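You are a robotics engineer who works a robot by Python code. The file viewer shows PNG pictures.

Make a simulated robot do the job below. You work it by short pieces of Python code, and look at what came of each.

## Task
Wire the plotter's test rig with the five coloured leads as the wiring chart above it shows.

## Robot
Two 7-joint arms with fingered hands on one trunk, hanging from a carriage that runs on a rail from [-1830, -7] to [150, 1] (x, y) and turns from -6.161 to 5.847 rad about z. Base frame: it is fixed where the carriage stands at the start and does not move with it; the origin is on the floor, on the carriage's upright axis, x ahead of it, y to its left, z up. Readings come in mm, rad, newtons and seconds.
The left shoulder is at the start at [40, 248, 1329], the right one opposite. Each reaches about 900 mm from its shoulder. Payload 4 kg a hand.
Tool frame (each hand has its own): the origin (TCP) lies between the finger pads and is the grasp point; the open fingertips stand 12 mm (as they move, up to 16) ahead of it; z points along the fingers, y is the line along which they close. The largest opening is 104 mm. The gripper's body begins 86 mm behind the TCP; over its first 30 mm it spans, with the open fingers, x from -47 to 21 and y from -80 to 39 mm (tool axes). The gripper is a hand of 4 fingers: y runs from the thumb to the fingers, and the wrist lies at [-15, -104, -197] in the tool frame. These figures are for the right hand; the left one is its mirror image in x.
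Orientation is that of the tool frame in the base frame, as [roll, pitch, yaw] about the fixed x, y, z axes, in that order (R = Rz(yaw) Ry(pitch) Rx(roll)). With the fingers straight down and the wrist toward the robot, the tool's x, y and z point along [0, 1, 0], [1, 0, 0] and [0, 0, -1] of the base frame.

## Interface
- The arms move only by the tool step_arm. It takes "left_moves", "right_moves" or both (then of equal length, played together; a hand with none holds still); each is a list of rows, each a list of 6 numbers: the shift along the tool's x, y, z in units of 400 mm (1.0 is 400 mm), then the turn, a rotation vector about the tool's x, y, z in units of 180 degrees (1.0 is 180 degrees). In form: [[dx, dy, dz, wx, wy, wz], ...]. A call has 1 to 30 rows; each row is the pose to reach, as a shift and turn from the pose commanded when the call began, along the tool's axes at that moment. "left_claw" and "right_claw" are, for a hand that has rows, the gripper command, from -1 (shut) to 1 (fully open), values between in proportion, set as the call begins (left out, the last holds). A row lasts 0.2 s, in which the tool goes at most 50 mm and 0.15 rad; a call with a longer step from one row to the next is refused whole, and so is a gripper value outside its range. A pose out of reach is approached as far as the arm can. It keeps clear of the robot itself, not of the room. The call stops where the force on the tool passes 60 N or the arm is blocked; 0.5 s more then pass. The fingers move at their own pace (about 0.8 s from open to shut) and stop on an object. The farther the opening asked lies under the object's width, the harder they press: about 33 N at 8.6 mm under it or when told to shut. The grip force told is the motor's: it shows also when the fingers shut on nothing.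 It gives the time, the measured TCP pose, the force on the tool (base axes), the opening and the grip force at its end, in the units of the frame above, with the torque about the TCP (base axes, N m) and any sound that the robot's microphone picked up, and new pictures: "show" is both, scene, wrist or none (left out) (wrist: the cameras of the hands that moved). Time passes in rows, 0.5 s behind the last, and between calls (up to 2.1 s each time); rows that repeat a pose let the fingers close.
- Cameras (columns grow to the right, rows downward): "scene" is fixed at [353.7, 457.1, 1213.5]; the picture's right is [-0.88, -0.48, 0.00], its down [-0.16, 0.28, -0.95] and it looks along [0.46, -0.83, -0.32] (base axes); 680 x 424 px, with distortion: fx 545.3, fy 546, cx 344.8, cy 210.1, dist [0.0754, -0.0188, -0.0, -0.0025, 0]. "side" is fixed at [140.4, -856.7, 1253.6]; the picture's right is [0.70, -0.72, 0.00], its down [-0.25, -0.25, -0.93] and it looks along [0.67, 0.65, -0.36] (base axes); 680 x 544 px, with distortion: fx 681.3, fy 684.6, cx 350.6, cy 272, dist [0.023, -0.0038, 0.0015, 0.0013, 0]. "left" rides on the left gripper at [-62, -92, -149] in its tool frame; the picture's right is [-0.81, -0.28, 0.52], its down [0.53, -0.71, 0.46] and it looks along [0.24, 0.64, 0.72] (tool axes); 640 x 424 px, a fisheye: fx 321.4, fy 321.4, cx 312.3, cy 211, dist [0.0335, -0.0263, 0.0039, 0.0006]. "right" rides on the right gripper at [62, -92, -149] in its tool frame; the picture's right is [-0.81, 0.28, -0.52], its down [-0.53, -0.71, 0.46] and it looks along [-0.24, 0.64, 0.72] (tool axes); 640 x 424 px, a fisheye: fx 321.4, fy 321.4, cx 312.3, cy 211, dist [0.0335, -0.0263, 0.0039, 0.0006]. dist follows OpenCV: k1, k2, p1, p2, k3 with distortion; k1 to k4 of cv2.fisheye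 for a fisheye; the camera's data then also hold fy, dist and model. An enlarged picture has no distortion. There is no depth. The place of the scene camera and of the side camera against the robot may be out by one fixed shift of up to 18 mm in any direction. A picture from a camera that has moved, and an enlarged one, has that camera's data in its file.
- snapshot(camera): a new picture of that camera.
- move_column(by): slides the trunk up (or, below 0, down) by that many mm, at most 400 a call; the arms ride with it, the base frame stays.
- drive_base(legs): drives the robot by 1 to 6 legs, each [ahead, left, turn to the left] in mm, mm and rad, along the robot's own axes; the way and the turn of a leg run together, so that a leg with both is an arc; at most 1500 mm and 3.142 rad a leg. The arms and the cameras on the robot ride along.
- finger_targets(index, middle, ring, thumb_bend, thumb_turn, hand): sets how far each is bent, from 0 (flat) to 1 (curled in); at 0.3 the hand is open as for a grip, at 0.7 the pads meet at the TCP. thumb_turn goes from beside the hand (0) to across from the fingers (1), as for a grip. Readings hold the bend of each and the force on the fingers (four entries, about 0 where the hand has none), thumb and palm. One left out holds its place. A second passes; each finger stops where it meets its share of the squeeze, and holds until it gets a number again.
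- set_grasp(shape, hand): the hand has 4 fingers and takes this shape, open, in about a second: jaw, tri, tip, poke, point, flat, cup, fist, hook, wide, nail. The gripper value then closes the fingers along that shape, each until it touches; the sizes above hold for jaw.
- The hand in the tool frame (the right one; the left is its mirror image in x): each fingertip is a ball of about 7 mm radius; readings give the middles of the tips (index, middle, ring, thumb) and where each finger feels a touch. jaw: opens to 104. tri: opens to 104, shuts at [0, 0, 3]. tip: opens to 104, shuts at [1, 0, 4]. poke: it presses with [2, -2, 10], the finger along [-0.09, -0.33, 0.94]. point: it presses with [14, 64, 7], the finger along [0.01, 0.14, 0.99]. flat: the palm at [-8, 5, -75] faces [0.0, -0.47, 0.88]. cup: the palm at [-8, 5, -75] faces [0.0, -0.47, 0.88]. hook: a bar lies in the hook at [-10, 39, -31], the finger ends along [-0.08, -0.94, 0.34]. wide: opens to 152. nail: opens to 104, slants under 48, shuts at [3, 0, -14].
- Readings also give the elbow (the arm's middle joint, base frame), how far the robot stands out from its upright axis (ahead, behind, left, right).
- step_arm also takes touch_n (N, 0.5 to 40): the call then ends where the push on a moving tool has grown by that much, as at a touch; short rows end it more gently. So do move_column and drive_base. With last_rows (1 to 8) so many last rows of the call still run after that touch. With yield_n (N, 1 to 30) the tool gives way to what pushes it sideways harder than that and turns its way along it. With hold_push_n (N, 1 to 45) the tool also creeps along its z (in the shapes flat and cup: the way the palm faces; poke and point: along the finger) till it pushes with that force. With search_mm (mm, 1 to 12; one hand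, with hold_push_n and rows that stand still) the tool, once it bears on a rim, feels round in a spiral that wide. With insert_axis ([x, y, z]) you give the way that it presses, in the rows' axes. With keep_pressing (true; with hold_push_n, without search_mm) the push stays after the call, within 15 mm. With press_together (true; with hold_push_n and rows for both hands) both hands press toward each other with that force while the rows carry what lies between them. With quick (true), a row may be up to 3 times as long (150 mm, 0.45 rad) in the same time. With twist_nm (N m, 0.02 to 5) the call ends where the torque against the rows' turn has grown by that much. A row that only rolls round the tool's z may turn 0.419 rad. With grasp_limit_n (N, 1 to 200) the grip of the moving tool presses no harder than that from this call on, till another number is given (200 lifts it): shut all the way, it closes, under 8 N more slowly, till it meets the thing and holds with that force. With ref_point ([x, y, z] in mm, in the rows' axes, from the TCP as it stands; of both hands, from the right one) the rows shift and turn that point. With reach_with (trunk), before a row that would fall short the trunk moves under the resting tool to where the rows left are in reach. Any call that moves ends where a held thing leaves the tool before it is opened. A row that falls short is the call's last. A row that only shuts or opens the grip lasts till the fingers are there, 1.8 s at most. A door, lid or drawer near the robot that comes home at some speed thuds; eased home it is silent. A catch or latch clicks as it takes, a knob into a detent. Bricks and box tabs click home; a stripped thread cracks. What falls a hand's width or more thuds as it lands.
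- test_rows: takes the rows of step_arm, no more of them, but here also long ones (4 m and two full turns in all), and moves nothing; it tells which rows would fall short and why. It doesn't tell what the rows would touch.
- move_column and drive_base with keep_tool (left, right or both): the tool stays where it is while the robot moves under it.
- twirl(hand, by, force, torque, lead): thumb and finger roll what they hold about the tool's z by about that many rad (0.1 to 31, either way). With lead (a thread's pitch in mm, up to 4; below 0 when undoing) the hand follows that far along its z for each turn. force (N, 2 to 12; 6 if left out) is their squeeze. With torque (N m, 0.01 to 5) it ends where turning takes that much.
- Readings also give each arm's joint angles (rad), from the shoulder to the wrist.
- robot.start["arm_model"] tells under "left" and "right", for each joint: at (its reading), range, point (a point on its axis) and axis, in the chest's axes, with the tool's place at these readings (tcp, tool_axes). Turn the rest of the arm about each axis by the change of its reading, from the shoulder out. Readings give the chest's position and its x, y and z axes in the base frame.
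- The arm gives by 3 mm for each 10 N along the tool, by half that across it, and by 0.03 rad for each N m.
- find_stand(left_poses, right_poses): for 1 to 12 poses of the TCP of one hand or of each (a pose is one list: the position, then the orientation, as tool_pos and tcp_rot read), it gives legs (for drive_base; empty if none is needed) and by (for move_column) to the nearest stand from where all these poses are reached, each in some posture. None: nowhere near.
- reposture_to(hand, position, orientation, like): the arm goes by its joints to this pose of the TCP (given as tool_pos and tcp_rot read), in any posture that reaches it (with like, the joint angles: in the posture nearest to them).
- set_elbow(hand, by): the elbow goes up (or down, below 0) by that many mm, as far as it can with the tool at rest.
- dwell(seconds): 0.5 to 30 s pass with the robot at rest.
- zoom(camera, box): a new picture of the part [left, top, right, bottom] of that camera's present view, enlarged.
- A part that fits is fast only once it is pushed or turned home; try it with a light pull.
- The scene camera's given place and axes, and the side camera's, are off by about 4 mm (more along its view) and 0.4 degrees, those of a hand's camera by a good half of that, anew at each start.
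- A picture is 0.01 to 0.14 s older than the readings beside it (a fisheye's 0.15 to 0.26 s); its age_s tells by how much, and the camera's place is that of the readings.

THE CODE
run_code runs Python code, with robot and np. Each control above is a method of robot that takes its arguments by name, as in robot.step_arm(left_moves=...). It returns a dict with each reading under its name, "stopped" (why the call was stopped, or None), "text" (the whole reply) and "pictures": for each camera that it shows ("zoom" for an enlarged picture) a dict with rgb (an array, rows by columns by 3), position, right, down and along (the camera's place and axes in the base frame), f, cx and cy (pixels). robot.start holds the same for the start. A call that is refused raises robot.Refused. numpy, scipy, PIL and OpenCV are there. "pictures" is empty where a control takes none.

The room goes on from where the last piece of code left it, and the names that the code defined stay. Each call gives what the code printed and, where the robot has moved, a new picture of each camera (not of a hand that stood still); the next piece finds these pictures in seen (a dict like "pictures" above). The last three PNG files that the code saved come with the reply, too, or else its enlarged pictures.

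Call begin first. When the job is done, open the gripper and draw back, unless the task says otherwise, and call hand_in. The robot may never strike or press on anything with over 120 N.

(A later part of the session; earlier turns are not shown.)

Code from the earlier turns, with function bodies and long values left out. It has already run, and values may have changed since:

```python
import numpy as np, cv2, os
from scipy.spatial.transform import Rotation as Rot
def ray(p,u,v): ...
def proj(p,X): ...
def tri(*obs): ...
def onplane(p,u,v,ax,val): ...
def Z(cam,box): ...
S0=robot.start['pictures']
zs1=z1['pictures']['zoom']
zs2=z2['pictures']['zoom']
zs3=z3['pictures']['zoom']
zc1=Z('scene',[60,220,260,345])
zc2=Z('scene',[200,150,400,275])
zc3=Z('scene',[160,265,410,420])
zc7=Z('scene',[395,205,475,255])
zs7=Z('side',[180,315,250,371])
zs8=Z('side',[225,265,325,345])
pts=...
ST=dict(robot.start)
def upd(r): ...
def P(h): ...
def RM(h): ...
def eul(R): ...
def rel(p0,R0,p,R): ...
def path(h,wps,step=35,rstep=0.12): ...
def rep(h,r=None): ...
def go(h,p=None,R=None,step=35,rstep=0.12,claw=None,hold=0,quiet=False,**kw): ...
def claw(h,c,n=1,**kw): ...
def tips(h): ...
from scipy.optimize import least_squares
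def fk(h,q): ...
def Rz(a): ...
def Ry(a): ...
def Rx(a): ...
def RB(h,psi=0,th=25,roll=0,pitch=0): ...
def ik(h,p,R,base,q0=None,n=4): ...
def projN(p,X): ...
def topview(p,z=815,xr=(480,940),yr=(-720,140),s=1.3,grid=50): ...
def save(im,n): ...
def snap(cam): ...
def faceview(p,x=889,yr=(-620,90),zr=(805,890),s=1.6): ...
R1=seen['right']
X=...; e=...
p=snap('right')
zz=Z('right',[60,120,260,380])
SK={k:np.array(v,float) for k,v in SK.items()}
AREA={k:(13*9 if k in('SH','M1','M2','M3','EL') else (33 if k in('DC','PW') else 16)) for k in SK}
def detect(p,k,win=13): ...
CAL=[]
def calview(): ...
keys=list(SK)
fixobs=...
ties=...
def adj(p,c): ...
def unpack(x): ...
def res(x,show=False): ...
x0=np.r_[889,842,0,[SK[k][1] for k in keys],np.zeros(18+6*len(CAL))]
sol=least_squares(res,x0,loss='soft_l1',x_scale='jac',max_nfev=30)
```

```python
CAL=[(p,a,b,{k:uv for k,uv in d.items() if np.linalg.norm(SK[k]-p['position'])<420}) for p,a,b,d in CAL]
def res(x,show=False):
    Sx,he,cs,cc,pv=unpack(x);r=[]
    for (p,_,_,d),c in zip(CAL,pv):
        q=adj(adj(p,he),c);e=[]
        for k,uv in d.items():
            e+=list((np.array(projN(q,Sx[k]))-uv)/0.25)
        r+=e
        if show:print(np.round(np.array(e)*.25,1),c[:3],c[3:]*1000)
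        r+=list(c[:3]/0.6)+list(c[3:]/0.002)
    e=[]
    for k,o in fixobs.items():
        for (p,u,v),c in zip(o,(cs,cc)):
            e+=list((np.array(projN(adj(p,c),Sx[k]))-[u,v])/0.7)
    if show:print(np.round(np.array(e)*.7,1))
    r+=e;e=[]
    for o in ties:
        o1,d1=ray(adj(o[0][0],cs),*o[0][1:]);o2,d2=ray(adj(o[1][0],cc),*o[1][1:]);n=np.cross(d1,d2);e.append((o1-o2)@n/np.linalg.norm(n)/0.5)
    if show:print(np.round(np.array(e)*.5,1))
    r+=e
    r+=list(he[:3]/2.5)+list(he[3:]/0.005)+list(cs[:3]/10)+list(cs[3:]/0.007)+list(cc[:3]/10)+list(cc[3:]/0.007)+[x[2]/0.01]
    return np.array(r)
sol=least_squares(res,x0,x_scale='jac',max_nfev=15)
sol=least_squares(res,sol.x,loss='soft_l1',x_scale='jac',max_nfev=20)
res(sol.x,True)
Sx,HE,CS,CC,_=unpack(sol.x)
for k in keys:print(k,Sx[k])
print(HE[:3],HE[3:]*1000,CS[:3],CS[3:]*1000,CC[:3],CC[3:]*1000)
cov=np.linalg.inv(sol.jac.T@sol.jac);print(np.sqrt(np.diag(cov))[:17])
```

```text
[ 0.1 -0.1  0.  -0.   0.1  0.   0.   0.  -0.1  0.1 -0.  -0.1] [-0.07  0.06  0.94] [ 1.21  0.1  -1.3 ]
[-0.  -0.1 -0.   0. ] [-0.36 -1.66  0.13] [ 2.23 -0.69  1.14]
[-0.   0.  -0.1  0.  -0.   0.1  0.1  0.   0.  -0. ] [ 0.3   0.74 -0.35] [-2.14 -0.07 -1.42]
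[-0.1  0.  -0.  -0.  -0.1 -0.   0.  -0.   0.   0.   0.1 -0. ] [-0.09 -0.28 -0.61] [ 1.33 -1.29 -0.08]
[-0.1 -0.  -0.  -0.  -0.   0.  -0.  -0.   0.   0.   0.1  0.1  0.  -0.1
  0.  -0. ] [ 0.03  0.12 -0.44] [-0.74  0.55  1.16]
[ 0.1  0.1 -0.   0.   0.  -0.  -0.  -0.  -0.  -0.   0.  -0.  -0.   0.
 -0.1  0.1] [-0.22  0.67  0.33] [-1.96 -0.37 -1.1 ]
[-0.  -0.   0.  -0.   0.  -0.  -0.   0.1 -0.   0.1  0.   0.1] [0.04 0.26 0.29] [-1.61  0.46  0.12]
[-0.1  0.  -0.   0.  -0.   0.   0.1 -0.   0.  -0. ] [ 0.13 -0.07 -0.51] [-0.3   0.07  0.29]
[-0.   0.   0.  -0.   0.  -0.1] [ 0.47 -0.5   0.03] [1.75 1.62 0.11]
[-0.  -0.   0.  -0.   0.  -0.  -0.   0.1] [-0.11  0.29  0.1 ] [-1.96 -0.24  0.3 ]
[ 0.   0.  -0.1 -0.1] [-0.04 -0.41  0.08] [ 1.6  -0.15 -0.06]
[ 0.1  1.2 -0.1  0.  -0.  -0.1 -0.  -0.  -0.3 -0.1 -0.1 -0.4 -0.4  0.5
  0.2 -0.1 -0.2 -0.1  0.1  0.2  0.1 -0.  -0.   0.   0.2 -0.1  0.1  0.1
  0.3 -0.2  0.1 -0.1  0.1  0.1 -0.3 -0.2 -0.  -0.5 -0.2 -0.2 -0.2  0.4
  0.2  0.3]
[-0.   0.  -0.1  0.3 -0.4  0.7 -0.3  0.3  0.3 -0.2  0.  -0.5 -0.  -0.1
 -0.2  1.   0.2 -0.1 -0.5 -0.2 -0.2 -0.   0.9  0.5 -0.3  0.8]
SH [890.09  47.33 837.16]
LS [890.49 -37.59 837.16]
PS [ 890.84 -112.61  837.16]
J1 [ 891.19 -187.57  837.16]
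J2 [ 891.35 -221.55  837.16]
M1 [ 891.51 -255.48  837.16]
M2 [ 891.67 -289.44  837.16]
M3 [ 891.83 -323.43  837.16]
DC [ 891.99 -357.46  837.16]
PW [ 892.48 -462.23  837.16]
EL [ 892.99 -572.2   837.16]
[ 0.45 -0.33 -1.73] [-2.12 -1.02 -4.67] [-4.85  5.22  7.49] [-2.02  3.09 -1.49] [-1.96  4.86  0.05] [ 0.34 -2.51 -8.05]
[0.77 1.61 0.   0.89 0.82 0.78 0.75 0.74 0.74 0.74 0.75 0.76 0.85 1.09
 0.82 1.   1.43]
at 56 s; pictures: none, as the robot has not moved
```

```python
def C(p):
    if np.linalg.norm(p['position']-S0['side']['position'])<1:return adj(p,CS)
    if np.linalg.norm(p['position']-S0['scene']['position'])<1:return adj(p,CC)
    return adj(p,HE)
def triC(*o):return tri(*[(C(p),u,v) for p,u,v in o])
for k,o in pts.items():print(k,*triC(*o))
go('right',[760,-200,950],RB('right',20,25));go('right',[790,-450,860],RB('right',0,25),claw=-0.55)
go('right',[790,-450,826],hold=1)
r=go('right',[790,-450,804],step=1.0,touch_n=2)
print(r['text'])
T3=P('right')+tips('right')@RM('right').T;print(T3)
go('right',[790,-450,850])
```

```text
o1tip [ 798.12 -564.47  809.17] [0.01, 0.01]
o1back [ 748.1  -562.35  809.08] [0.02, 0.02]
o2tip [ 797.03 -605.41  808.89] [0.04, 0.04]
o2back [ 747.27 -603.88  809.26] [0.15, 0.15]
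r1tip [ 713.59 -463.59  809.81] [0.22, 0.22]
r1back [ 668.16 -469.02  809.43] [0.33, 0.33]
r2tip [ 719.19 -503.25  809.38] [0.17, 0.17]
r2back [ 673.81 -508.99  809.13] [0.15, 0.15]
b1 topFL(+x side) [ 640.09 -104.82  819.53] [0.14, 0.14]
b1 topFR [ 651.16 -108.8   819.45] [0.09, 0.09]
b1 topBL [ 632.18 -128.38  819.85] [0.01, 0.01]
b1 topBR [ 643.06 -131.99  819.73] [0.25, 0.25]
b1 botBL [ 632.06 -128.26  803.94] [0.02, 0.02]
b1 tipL [645.84 -94.65 817.54] [0.03, 0.03]
b1 tipR [653.38 -97.1  817.51] [0.11, 0.11]
b2 topFL [602.35 -92.01 819.81] [0.51, 0.51]
b2 topFR [613.17 -95.95 819.74] [0.12, 0.12]
b2 topBL [ 594.38 -115.34  819.89] [0.07, 0.07]
b2 topBR [ 605.1  -119.05  819.84] [0.26, 0.26]
b2 botBL [ 594.11 -115.05  804.06] [0.08, 0.08]
b2 tipL [607.91 -81.58 817.58] [0.08, 0.08]
b2 tipR [615.39 -84.06 817.65] [0.02, 0.02]
right pos [ 761.1 -200.3  950.3] rot [-3.139, -0.441, 0.345] F [-0.2, 0.2, 0.7] w 29.8 gf 0.1 stop: None
right pos [ 788.8 -451.   860.4] rot [-3.141, -0.434, -0.002] F [0.1, -0.6, -0.2] w 20.4 gf 0.0 stop: None
right pos [ 790.  -450.8  824.7] rot [3.14, -0.434, -0.001] F [0.6, -0.5, -0.3] w 20.4 gf 0.0 stop: None
right pos [ 791.4 -448.   813.8] rot [-3.141, -0.434, -0.002] F [-0.5, 0.2, 1.0] w 21.1 gf 0.2 stop: stopped in row 14 (right hand): the force on the tool changed by as much as was asked; the commanded pose now lies on the row's line, as far along as the tool got
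time_s: 63.4
left_tool_pos: [391.2, 228.2, 830.3]
left_tcp_rot: [-3.141, 0.0, 2.091]
left_force: [-0.6, 0.4, 0.3]
left_wrist_torque: [0.0, 0.0, 0.02]
left_grip_width: 103.7
left_grip_force: 0.2
left_shape: jaw
left_bend: [0.3, 0.3, 0.3, 0.3, 0.97]
left_finger forces: [0.1, 0.0, 0.1, 0.0, 0.0, 0.1]
left_fingertips: [[-5.8, 57.7, 3.0], [11.0, 58.0, 3.6], [27.8, 59.6, -0.4], [0.0, -59.0, 2.0]]
left_joint angles: [0.019, 0.581, -1.04, 2.114, -0.291, -1.335, 1.183]
left_elbow: [-0.3, 381.8, 1046.2]
right_tool_pos: [791.4, -448.0, 813.8]
right_tcp_rot: [-3.141, -0.434, -0.002]
right_force: [-0.5, 0.2, 1.0]
right_wrist_torque: [0.06, -0.03, -0.01]
right_grip_width: 21.1
right_grip_force: 0.2
right_shape: tip
right_bend: [0.61, 0.93, 0.95, 0.61, 1.0]
right_finger forces: [0.0, 0.1, 0.0, 0.0, 0.7, 0.0]
right_fingertips: [[0.8, 18.0, 3.4], [-8.8, -2.9, -46.4], [-24.6, -7.0, -54.5], [-0.5, -19.7, 2.4]]
right_touch: [-, -, -, [-5.7, -21.8, 11.3]]
right_joint angles: [-0.279, 0.55, 0.387, 1.48, -0.141, -1.216, 2.053]
right_elbow: [350.8, -373.2, 1064.9]
right joints allow a turn about the tool's z of: [2.618, -6.283]
trunk travel left (down, up): [-452.0, 311.0]
robot x, y, heading: [146.1, 0.8, 0.518]
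stands out: [403.0, 94.0, 481.0, 748.0]
chest position: [143.9, 0.2, 1329.6]
chest axes: [[0.8678, 0.4969, 0.0001], [-0.4969, 0.8678, -0.0001], [-0.0001, 0.0, 1.0]]
stopped in row 14 (right hand): the force on the tool changed by as much as was asked; the commanded pose now lies on the row's line, as far along as the tool got
[[ 793.52 -466.    811.04]
 [ 763.91 -445.07  852.2 ]
 [ 746.18 -440.94  852.91]
 [ 791.99 -428.3   811.42]]
right pos [ 789.3 -450.8  851.3] rot [3.14, -0.434, 0.001] F [-0.3, -0.4, -0.5] w 21.2 gf 0.1 stop: None
at 64 s; pictures: scene, right, side
```

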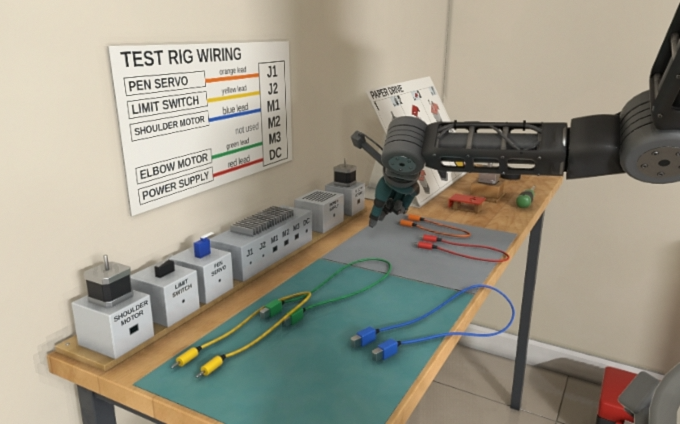

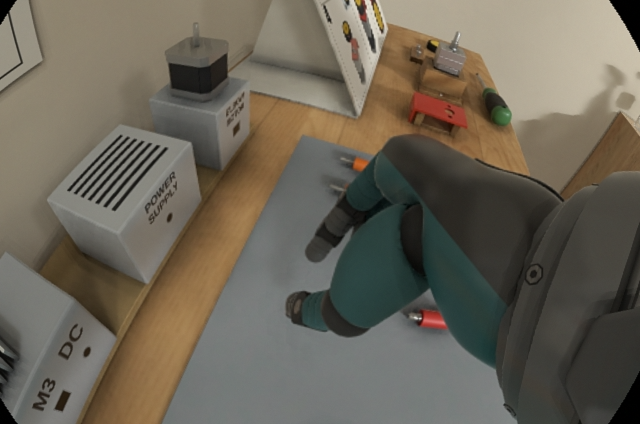

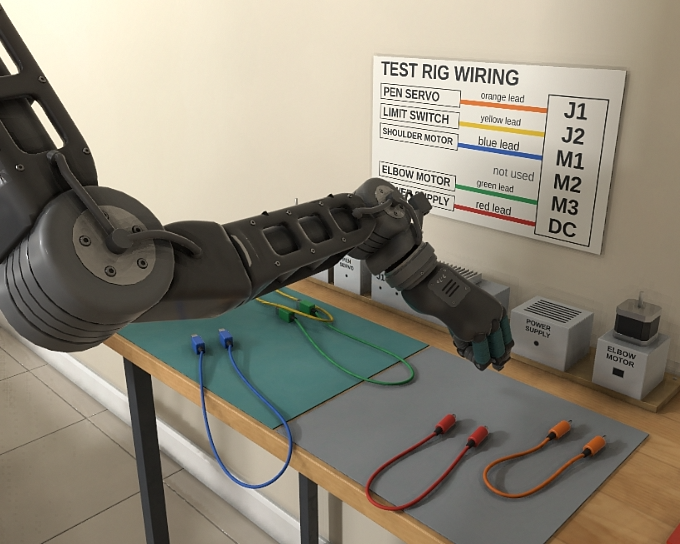

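```python
MAT=802.0
CMD={h:[P(h),RM(h)] for h in('left','right')}
CMD['right']=[np.array([789.7,-450.6,850.6]),RB('right',0,25)]
def fuse(h,g):
    p,R=CMD[h];CMD[h]=[p+g*(P(h)-p),R@Rot.from_rotvec(g*Rot.from_matrix(R.T@RM(h)).as_rotvec()).as_matrix()]
def path(h,wps,step=35,rstep=0.12):
    p0,R0=CMD[h];rows=[];pa,Ra=p0,R0
    for p,R in wps:
        p=pa if p is None else np.array(p,float); R=Ra if R is None else R
        rv=Rot.from_matrix(Ra.T@R).as_rotvec()
        n=int(max(1,np.ceil(np.linalg.norm(p-pa)/step-1e-6),np.ceil(np.linalg.norm(rv)/rstep)))
        for i in range(1,n+1):
            t=i/n
            rows.append([float(a) for a in rel(p0,R0,pa+(p-pa)*t,Ra@Rot.from_rotvec(rv*t).as_matrix())])
        pa,Ra=p,R
    return rows
def rep(h):
    print(h,'pos',P(h),'cmd',CMD[h][0].round(1),'F',ST.get(h+'_mean force') if ST.get('_mean') else ST[h+'_force'],'w',ST[h+'_grip_width'],'gf',ST[h+'_grip_force'],('STOP: '+ST['stopped']) if ST.get('stopped') else '', ST.get('_snd',''))
KNOWN=set(ST.keys())|{'left_mean force','right_mean force','left_touch','right_touch','pictures'}
def upd(r):
    for k,v in r.items():
        if k!='pictures': ST[k]=v
    ST['_mean']='right_mean force' in r
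    ST['_snd']=' | '.join(l for l in r['text'].split('\n') if any(w in l.lower() for w in('sound','click','thud','heard','microphone')))
    return r
def go(h,p=None,R=None,step=30,rstep=0.1,claw=None,hold=0,quiet=False,g=None,**kw):
    p0,R0=CMD[h];pp=p0 if p is None else np.array(p,float);RR=R0 if R is None else R
    rows=path(h,[(pp,RR)],step,rstep)
    if len(rows)+hold>30:
        r=go(h,(p0+pp)/2,R0@Rot.from_rotvec(Rot.from_matrix(R0.T@RR).as_rotvec()/2).as_matrix(),step,rstep,claw,0,True,0,**kw)
        if r['stopped']: 
            rep(h);return r
        return go(h,pp,RR,step,rstep,None,hold,quiet,g,**kw)
    rows+= [rows[-1]]*hold
    a={h+'_moves':rows}
    if claw is not None:a[h+'_claw']=float(claw)
    r=upd(robot.step_arm(**a,**kw))
    if 'hold_push_n' in kw or 'yield_n' in kw: CMD[h]=[P(h),RR];fuse(h,.3)
    elif r['stopped'] or np.linalg.norm(P(h)-pp)>8:
        d=pp-p0;L=np.linalg.norm(d)
        t=np.clip((P(h)-p0)@d/L**2,0,1) if L>.5 else 1
        CMD[h]=[p0+d*t,R0@Rot.from_rotvec(t*Rot.from_matrix(R0.T@RR).as_rotvec()).as_matrix()]
        if np.linalg.norm(P(h)-CMD[h][0])>4 or Rot.from_matrix(CMD[h][1].T@RM(h)).magnitude()>.03: fuse(h,1)
        if not r['stopped']:print('SHORT',r['text'].split('\n')[-2:])
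    else:
        CMD[h]=[pp,RR]
        if g is None:g=0.25 if np.linalg.norm(pp-p0)>25 else 0
        fuse(h,g)
    if not quiet: rep(h)
    return r
def mv(h,d,**kw): return go(h,CMD[h][0]+np.array(d,float),None,**kw)
def cw(w): return float(np.clip((w+1.2)/52-1,-1,1))
BALL=np.array([0.8,0,3.3])
def zoomat(cam,X,half_mm,p=None):
    p=C(p if p is not None else snap(cam));u,v=projN(p,X);d=np.linalg.norm(np.array(X)-p['position'])
    H,W=p['rgb'].shape[:2];hw=half_mm*p['f']/d;hh=hw*(H/W if cam in('scene','side') else 1)
    return Z(cam,[max(0,u-hw),max(0,v-hh),min(W,u+hw),min(H,v+hh)])
h='right'
R=RB(h,6.8,22);c=np.array([689,-466.5,MAT+10])
go(h,c-R@BALL+[0,0,35],R,claw=cw(25))
go(h,c-R@BALL+[0,0,4],R,step=8,hold=2)
print(tips(h))
a=zoomat('right',c,45);b=zoomat('side',c,50);d=zoomat('scene',c,60)
save(a['rgb'],'a');save(b['rgb'],'b');save(d['rgb'],'c')
```

```text
right pos [ 684.2 -467.4  850.5] cmd [ 686.3 -466.9  849.9] F [1.0, 0.5, 0.3] w 23.8 gf 0.0  
right pos [ 687.3 -466.4  818.1] cmd [ 687.1 -466.7  818.6] F [0.07, -0.02, -0.37] w 23.8 gf 0.1  
[[ -0.5  19.6   4.5]
 [ -8.8  -2.9 -46.4]
 [-24.6  -7.  -54.5]
 [ -0.1 -21.3   2.4]]
at 67 s; pictures: scene, right, side, a.png, b.png, c.png
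```

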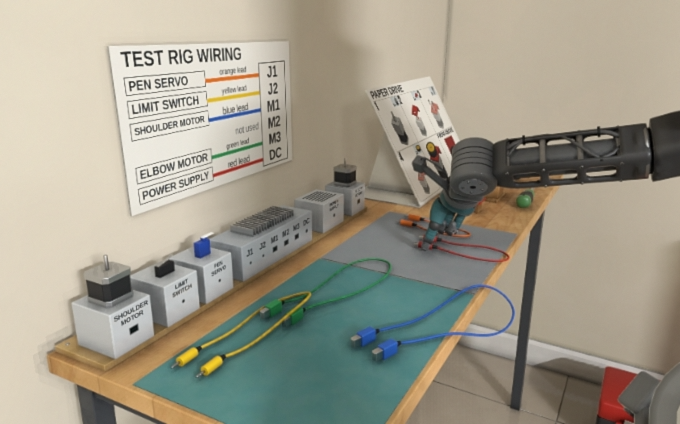

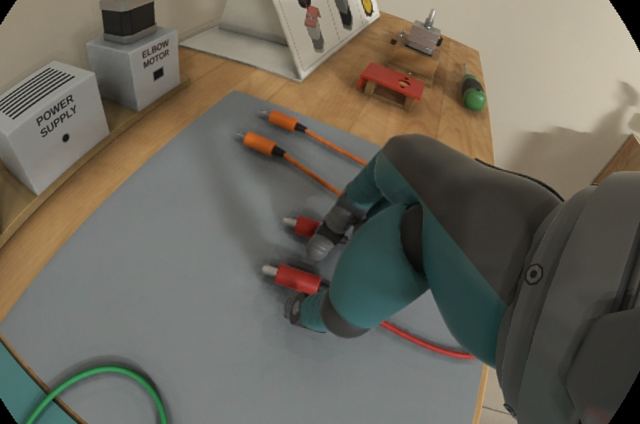

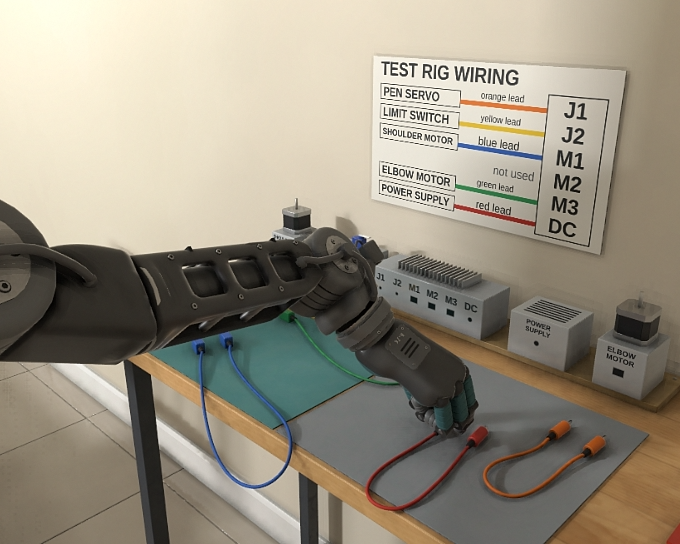

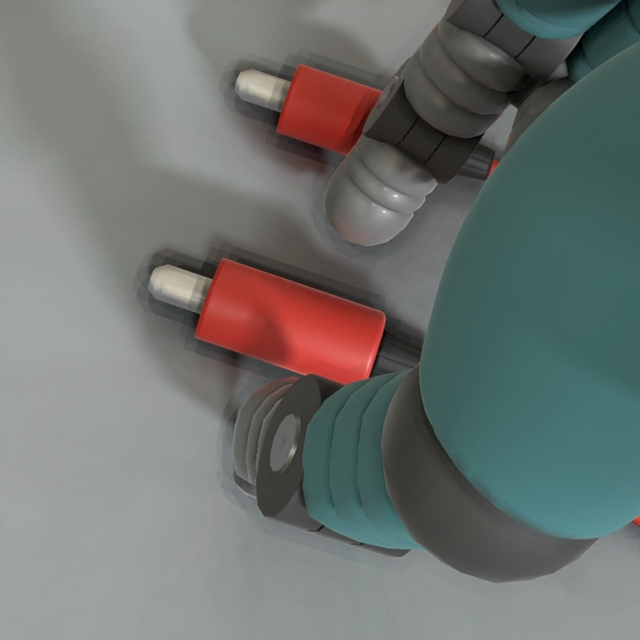

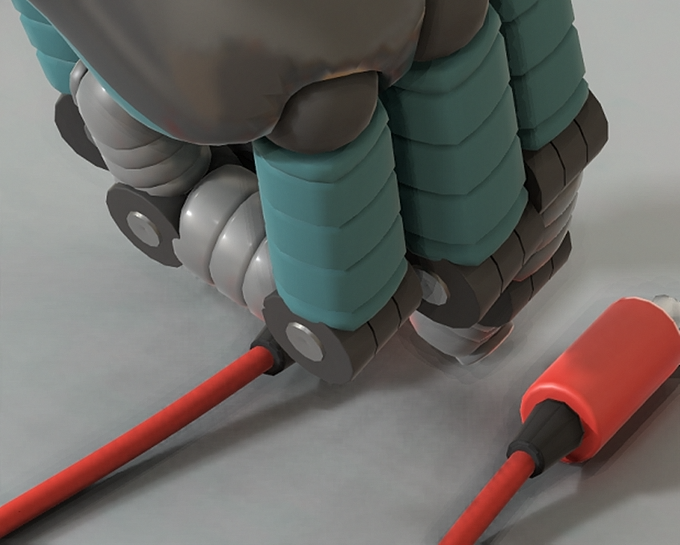

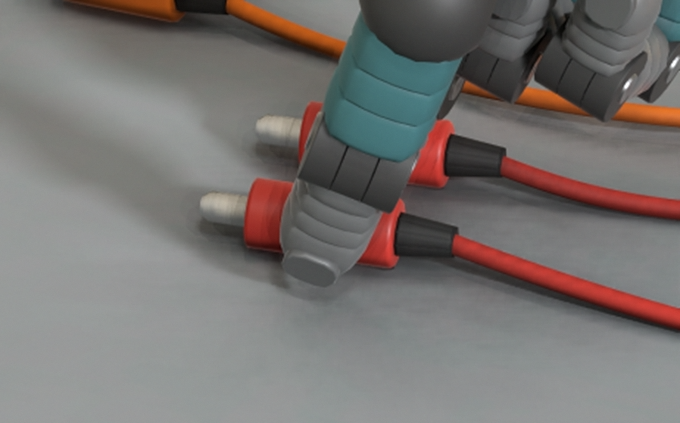

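```python
print(onplane(C(a),150,281,2,MAT+6.5),onplane(C(a),378,350,2,MAT+6.5))
mv(h,[0,0,-8],step=0.7,touch_n=1.5)
r=go(h,claw=-1,hold=6,grasp_limit_n=20);print(tips(h),ST.get('right_touch'),ST['right_finger forces'])
mv(h,[0,0,27],step=6,hold=2);print(tips(h),ST.get('right_touch'),ST['right_finger forces'])
c=P(h)+RM(h)@BALL
a=zoomat('right',c,45);b=zoomat('side',c,50);d=zoomat('scene',c,60)
save(a['rgb'],'a');save(b['rgb'],'b');save(d['rgb'],'c')
```

```text
[ 713.59 -458.92  808.5 ] [ 678.56 -465.    808.5 ]
right pos [ 686.6 -467.2  814.6] cmd [ 687.1 -466.7  814.6] F [0.1, -0.3, 1.1] w 24.1 gf 0.0 STOP: stopped in row 9 (right hand): the force on the tool changed by as much as was asked; the commanded pose now lies on the row's line, as far along as the tool got 
right pos [ 686.1 -467.2  816. ] cmd [ 687.1 -466.7  814.6] F [0.15, 0.41, 1.25] w 4.0 gf 19.6  
[[  0.    6.9   4.4]
 [ -7.6  -2.7 -59.2]
 [-25.   -5.3 -64.7]
 [ -0.7 -10.9   2.9]] [[0.6, 3.6, 5.1], None, None, [-1.4, -7.0, 5.6]] [17.3, 0.0, 0.0, 0.0, 17.6, 0.0]
right pos [ 685.6 -466.3  830.6] cmd [ 687.1 -466.7  830.6] F [0.3, -0.8, -0.7] w 0.0 gf 14.8 STOP: stopped in row 5 (right hand): the held thing left the tool; the commanded pose is now the measured one 
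[[  0.5   5.2   4.6]
 [ -8.   -3.7 -47.3]
 [-24.5  -6.5 -56.2]
 [ -1.5  -7.2   2.7]] [[0.6, 3.6, 5.1], None, None, [-1.4, -7.0, 5.6]] [0.0, 0.0, 0.0, 0.0, 0.0, 0.0]
at 73 s; pictures: scene, right, side, a.png, b.png, c.png
```

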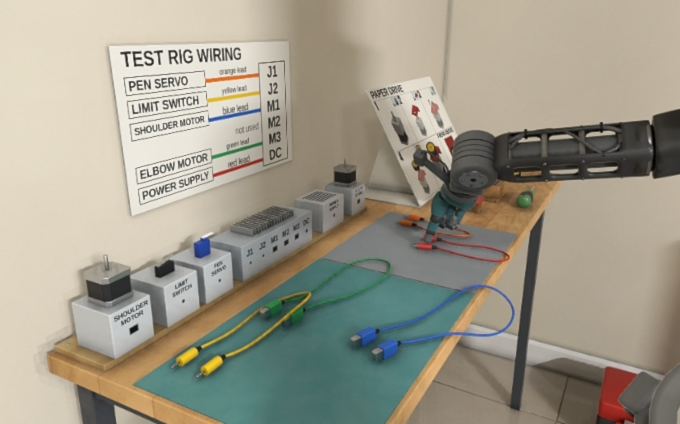

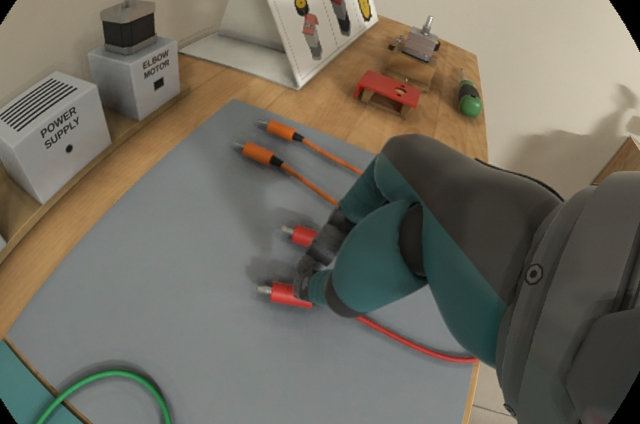

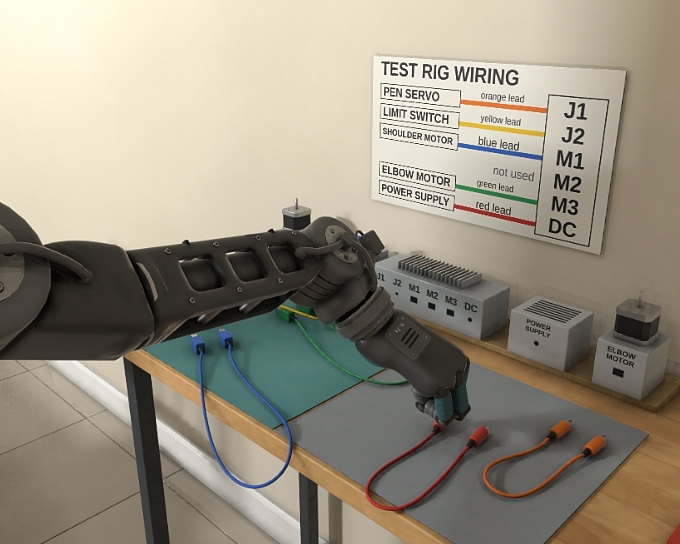

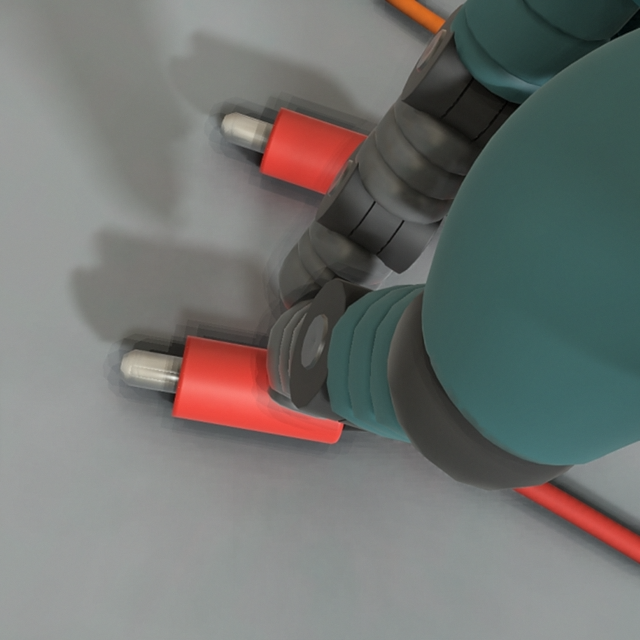

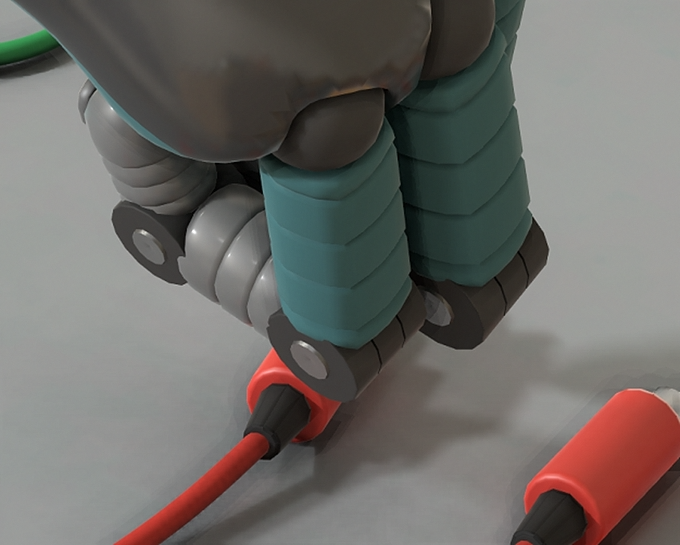

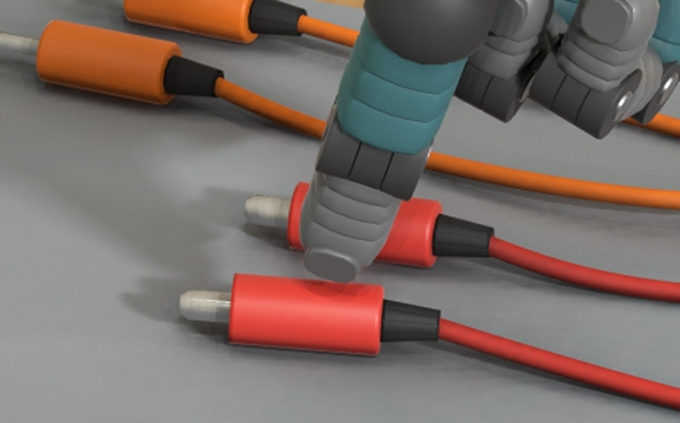

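```python
CMD[h]=[P(h),CMD[h][1]]
go(h,[690,-467,870],claw=cw(13),grasp_limit_n=200)
go(h,[700,-380,900],RB(h,42,-30),hold=2)
c=P(h)+RM(h)@np.array([0,0,-15])
print(tips(h),ST['right_grip_width'])
a=zoomat('side',c,55)
upd(robot.set_grasp(shape='nail',hand=h));claw(h,cw(14),5)
print(tips(h),ST['right_grip_width'])
b=zoomat('side',c,55)
save(a['rgb'],'a');save(b['rgb'],'b')
```

```text
right pos [ 690.6 -467.4  870.1] cmd [ 690.2 -467.1  870. ] F [-0.1, -0.1, -0.4] w 13.5 gf 0.1  
right pos [ 699.7 -380.7  900.1] cmd [ 699.9 -380.2  900. ] F [0.11, 0.05, 0.03] w 13.5 gf 0.0  
[[  0.8  13.6   4. ]
 [ -8.   -3.7 -47.3]
 [-24.5  -6.5 -56.2]
 [  0.1 -15.4   3.7]] 13.5
[[  3.2  14.7 -14.2]
 [ -8.2  -3.5 -47.8]
 [-24.5  -6.5 -56.2]
 [  1.7 -15.  -15.3]] 15.4
at 81 s; pictures: scene, right, side, a.png, b.png
```

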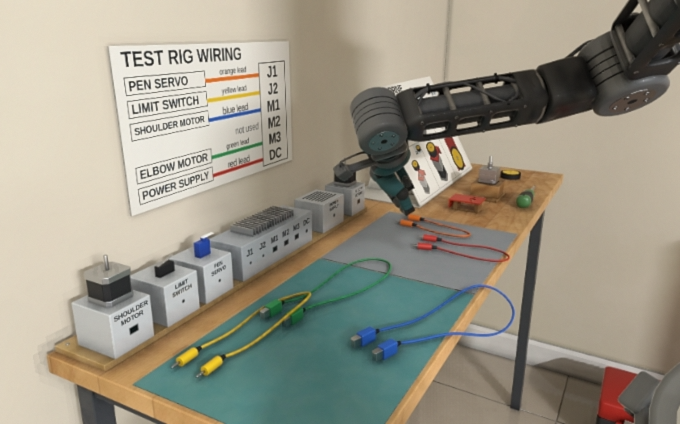

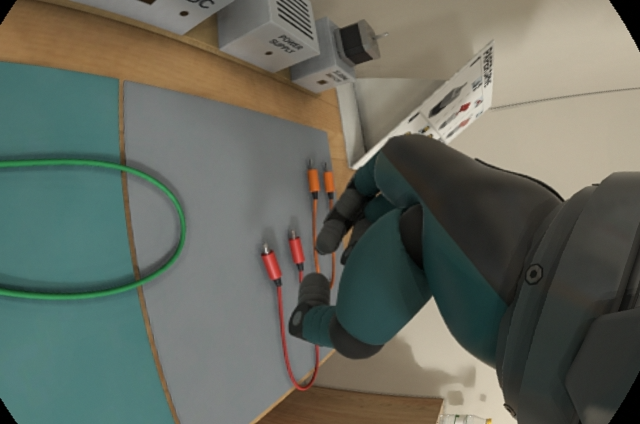

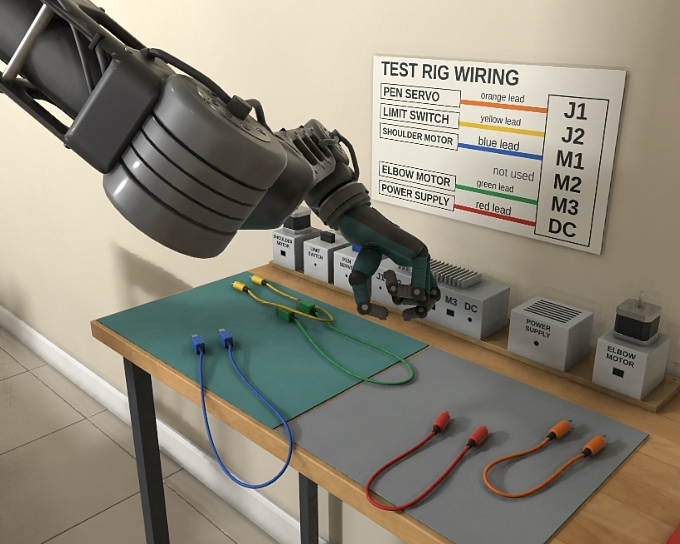

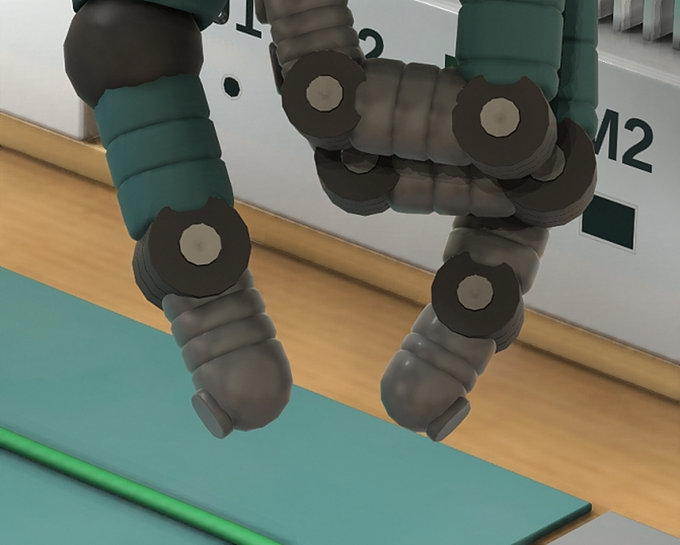

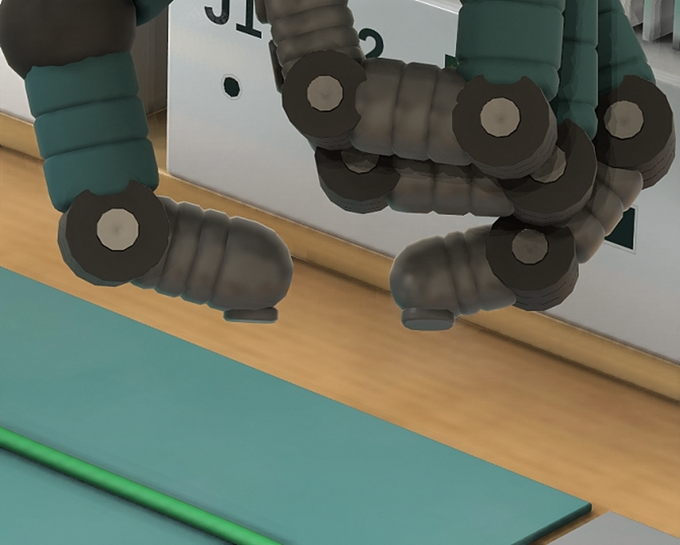

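```python
upd(robot.set_grasp(shape='tip',hand=h));claw(h,cw(24),4)
go(h,[687,-466,850],RB(h,7,18),hold=2)
def cmask(im,col):
    hsv=cv2.cvtColor(np.ascontiguousarray(im),cv2.COLOR_RGB2HSV);H,S,V=[hsv[...,i].astype(int) for i in range(3)]
    m={'r':((H<7)|(H>172))&(S>110)&(V>60),'o':(H>=7)&(H<17)&(S>165)&(V>90),'y':(H>18)&(H<33)&(S>140)&(V>90),'g':(H>52)&(H<78)&(S>120)&(V>45),'b':(H>103)&(H<122)&(S>110)&(V>60)}[col]
    return cv2.morphologyEx(m.astype('u1'),cv2.MORPH_OPEN,np.ones((3,3)))
aa=np.linspace(0,2*np.pi,40,endpoint=False)
def bodypts(col,L=26,r=6.5):
    if col in'roy':
        return np.array([[x,rr*np.cos(t),rr*np.sin(t)] for x,rr in((-L/2,r-.6),(-L/2+.6,r),(L/2-.6,r),(L/2,r-.6)) for t in aa])
    o=[]
    for sx in(-1,1):
        for sy in(-1,1):
            for sz in(-1,1):
                for d in([1,0,0],[0,1,0],[0,0,1],[.707,.707,0],[.707,0,.707],[0,.707,.707],[.577,.577,.577]):
                    o.append(np.array([sx,sy,sz])*(np.array([L/2,8.5,6.5])-1.2+1.2*np.array(d)))
    return np.array(o)
TIPL={'r':9.5,'o':14,'y':14,'g':12,'b':12}
def Rp(psi,pitch=0,roll=0):return Rz(psi)@Ry(-pitch)@Rx(roll)
def hull(p,X):
    u,v=projN(p,X);return cv2.convexHull(np.stack([u,v],1).astype('f4'))[:,0,:].astype(float)
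def sdist(Hh,q):
    e=np.roll(Hh,-1,0)-Hh;l=np.linalg.norm(e,axis=1);k=l>1e-6;n=np.stack([e[k,1],-e[k,0]],1)/l[k,None]
    if ((Hh.mean(0)-Hh[k])*n).sum(1).mean()>0:n=-n
    return (q@n.T-(Hh[k]*n).sum(1)).max(1)
def draw(p,col,x,im=None,L=26):
    q=C(p);im=np.ascontiguousarray(p['rgb']).copy() if im is None else im;R=Rp(*x[3:6])
    cv2.polylines(im,[np.round(hull(q,x[:3]+bodypts(col,L)@R.T)*8).astype('i4')],True,(255,255,255),1,cv2.LINE_AA,3)
    t=TIPL[col]
    if col in'roy':
        r=2.75 if col=='r' else 1.75
        T=np.array([[xx,rr*np.cos(s),rr*np.sin(s)] for xx,rr in((L/2,r),(L/2+t-r*.6,r),(L/2+t,r*.5)) for s in aa])
    else:T=np.array([[xx,sy*6,sz*4] for xx in(L/2,L/2+t-1) for sy in(-1,1) for sz in(-1,1)])
    cv2.polylines(im,[np.round(hull(q,x[:3]+T@R.T)*8).astype('i4')],True,(255,0,255),1,cv2.LINE_AA,3)
    return im
def fit(ps,col,x0,free=(0,1,2,3,4),L=26,wts=None,show=True,band=5,extra=None):
    x=np.array(x0,float);B=bodypts(col,L);qs=[C(p) for p in ps];free=list(free);wts=wts or [1]*len(ps)
    cs=[]
    for p in ps:
        m=cmask(p['rgb'],col);cc,_=cv2.findContours(m,cv2.RETR_EXTERNAL,cv2.CHAIN_APPROX_NONE)
        c=np.concatenate([k[:,0,:] for k in cc]).astype(float) if cc else np.zeros((0,2));cs.append(c[::2])
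    for bd,sc in((band,1.5),(2.5,.6),(1.2,.25),(.8,.15)):
        sel=[];scl=[]
        for q,c in zip(qs,cs):
            s=np.linalg.norm(x[:3]-q['position'])/q['f'];d=sdist(hull(q,x[:3]+B@Rp(*x[3:]).T),c)*s if len(c) else np.zeros(0);sel.append(c[np.abs(d)<bd]);scl.append(s)
        def f(y):
            xx=x.copy();xx[free]=y;X=xx[:3]+B@Rp(*xx[3:]).T
            r=[w*(sdist(hull(q,X),c)+.5)*s for q,c,s,w in zip(qs,sel,scl,wts) if len(c)]
            r.append(0.02*(y-np.array(x0,float)[free]))
            if extra: r.append(extra(xx))
            return np.concatenate(r)
        so=least_squares(f,x[free],loss='cauchy',f_scale=sc,diff_step=None,x_scale=1.0);x[free]=so.x
    tip=x[:3]+Rp(*x[3:])[:,0]*(L/2+TIPL[col])
    print('fit',col,x,'tip',tip,'n',[len(s) for s in sel],'med',round(float(np.median(np.abs(so.fun))),2))
    if show:
        ims=[draw(p,col,x,L=L) for p in ps];Hh=420
        save(np.hstack([cv2.resize(i,(int(i.shape[1]*Hh/i.shape[0]),Hh),interpolation=cv2.INTER_AREA) for i in ims]),'fit')
    return x
c=np.array([691,-462,809])
a=zoomat('right',c,35);b=zoomat('side',c,40);d=zoomat('scene',c,45)
x=fit([a],'r',[691,-462,808.5,7,0,0],free=(0,1,3))
x=fit([d],'r',[691,-462,808.5,7,0,0],free=(0,1,3))
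x=fit([a,b,d],'r',x)
```

```text
right pos [ 686.2 -466.2  849.7] cmd [ 686.8 -466.   849.9] F [-0.04, -0.31, -0.12] w 24.2 gf 0.0  
fit r [ 690.28 -458.07  808.5     8.97    0.      0.  ] tip [ 712.5  -454.56  808.5 ] n [123] med 0.27
fit r [ 691.8  -463.35  808.5     7.38    0.      0.  ] tip [ 714.12 -460.46  808.5 ] n [224] med 0.35
fit r [ 690.66 -460.62  809.59    8.35   -0.      0.  ] tip [ 712.92 -457.35  809.59] n [42, 111, 225] med 0.37
at 87 s; pictures: scene, right, side, fit.png
```

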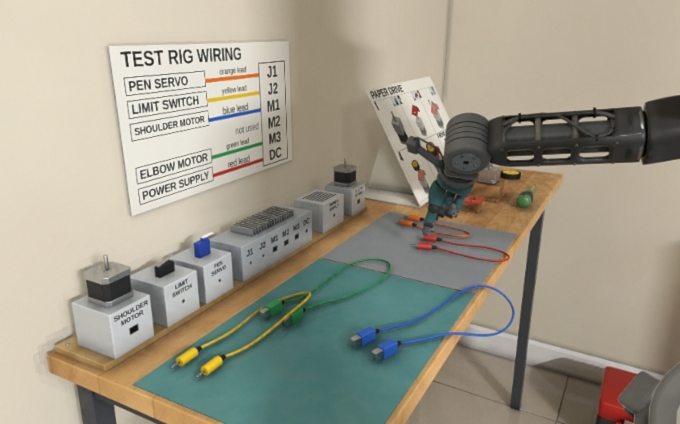

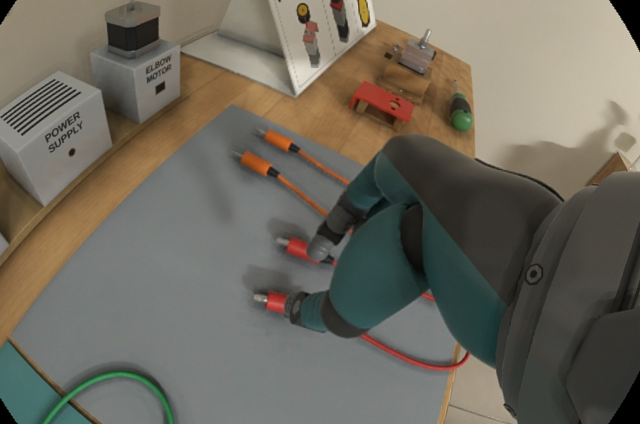

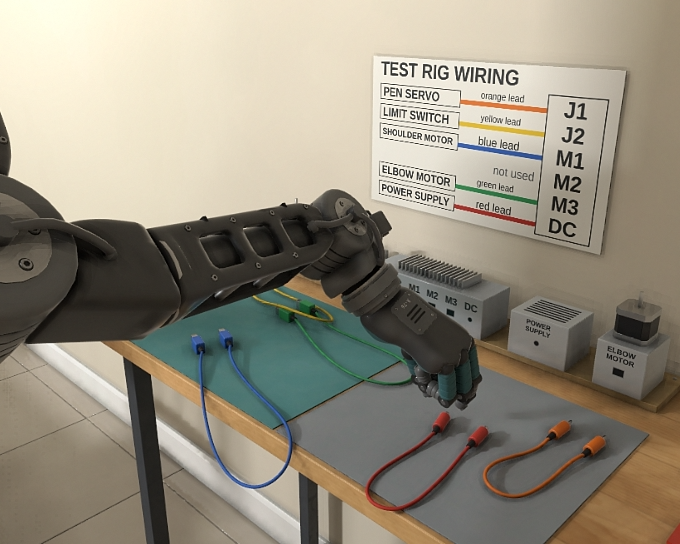

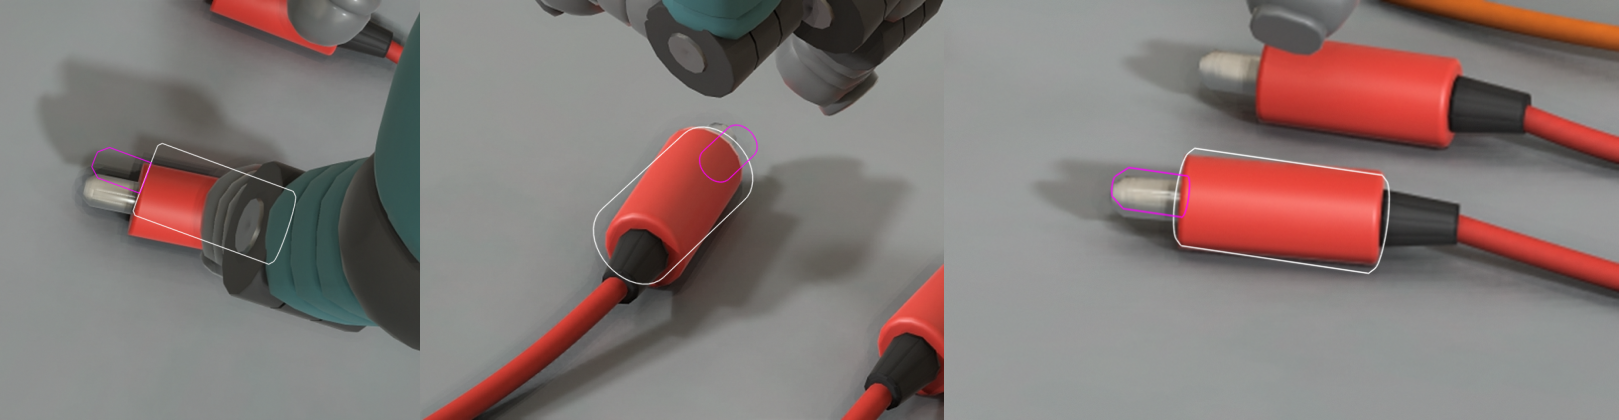

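```python
def blobinfo(p,col,X):
    q=C(p);m=cmask(p['rgb'],col);n,lab,st,ce=cv2.connectedComponentsWithStats(cv2.morphologyEx(m,cv2.MORPH_OPEN,np.ones((21,21))))
    uv=np.array(projN(q,X));i=1+np.argmin(np.linalg.norm(ce[1:]-uv,axis=1));ys,xs=np.nonzero(lab==i)
    rc=cv2.minAreaRect(np.stack([xs,ys],1).astype('f4'));s=((np.array(X)-q['position'])@q['along'])/q['f']
    return ce[i],np.array(rc[1])*s
print(blobinfo(d,'r',[691,-461,809]),blobinfo(b,'r',[691,-461,809]))
print(blobinfo(zc7,'o',[770,-563,809]),blobinfo(zs8,'y',[817,30,809]))
X,e=triC((d,*blobinfo(d,'r',[691,-461,809])[0]),(b,*blobinfo(b,'r',[691,-461,809])[0]));print(X,e)
go(h,[675,-445,850],RB(h,25,18),hold=2)
a=zoomat('right',X,35);print(blobinfo(a,'r',X),onplane(C(a),*blobinfo(a,'r',X)[0],2,X[2]));save(a['rgb'],'a')
```

```text
(array([338.76, 210.45]), array([26.8 , 12.33])) (array([344.16, 248.95]), array([12.78, 20.48]))
Traceback (most recent call last):
  File "code25", line 8, in <module>
    print(blobinfo(zc7,'o',[770,-563,809]),blobinfo(zs8,'y',[817,30,809]))
                                           ~~~~~~~~^^^^^^^^^^^^^^^^^^^^^^
  File "code25", line 4, in blobinfo
    uv=np.array(projN(q,X));i=1+np.argmin(np.linalg.norm(ce[1:]-uv,axis=1));ys,xs=np.nonzero(lab==i)
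                                ~~~~~~~~~^^^^^^^^^^^^^^^^^^^^^^^^^^^^^^^^^^
ValueError: attempt to get argmin of an empty sequence
at 87 s; pictures: none, as the robot has not moved
```

```python
for p,uvs in((zs8,[(100,145),(225,105),(545,280),(400,340)]),(zc7,[(100,155)]),(zs7,[(190,250),(140,300)])):
    hsv=cv2.cvtColor(np.ascontiguousarray(p['rgb']),cv2.COLOR_RGB2HSV);print([(p['rgb'][v,u].tolist(),hsv[v,u].tolist()) for u,v in uvs])
print(cmask(zs8['rgb'],'y').sum(),cmask(zc7['rgb'],'o').sum())
X,e=triC((d,*blobinfo(d,'r',[691,-461,809])[0]),(b,*blobinfo(b,'r',[691,-461,809])[0]));print(X,e)
go(h,[675,-445,850],RB(h,25,18),hold=2)
a=zoomat('right',X,35);print(blobinfo(a,'r',X),onplane(C(a),*blobinfo(a,'r',X)[0],2,X[2]));save(a['rgb'],'a')
```

```text
[([254, 247, 147], [28, 107, 254]), ([255, 250, 162], [28, 93, 255]), ([48, 133, 77], [70, 163, 133]), ([53, 153, 90], [71, 167, 153])]
[([199, 102, 42], [11, 201, 199])]
[([91, 127, 203], [110, 141, 203]), ([74, 139, 231], [108, 173, 231])]
17243 19363
[ 691.63 -461.25  810.37] [1.15, 1.15]
right pos [ 674.1 -445.7  850.9] cmd [ 675. -445.  850.] F [0.14, 0.01, 0.08] w 24.2 gf 0.1  
(array([324.69, 328.35]), array([26.94, 12.81])) [ 689.86 -459.37  810.37]
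at 88 s; pictures: scene, right, side, a.png
```

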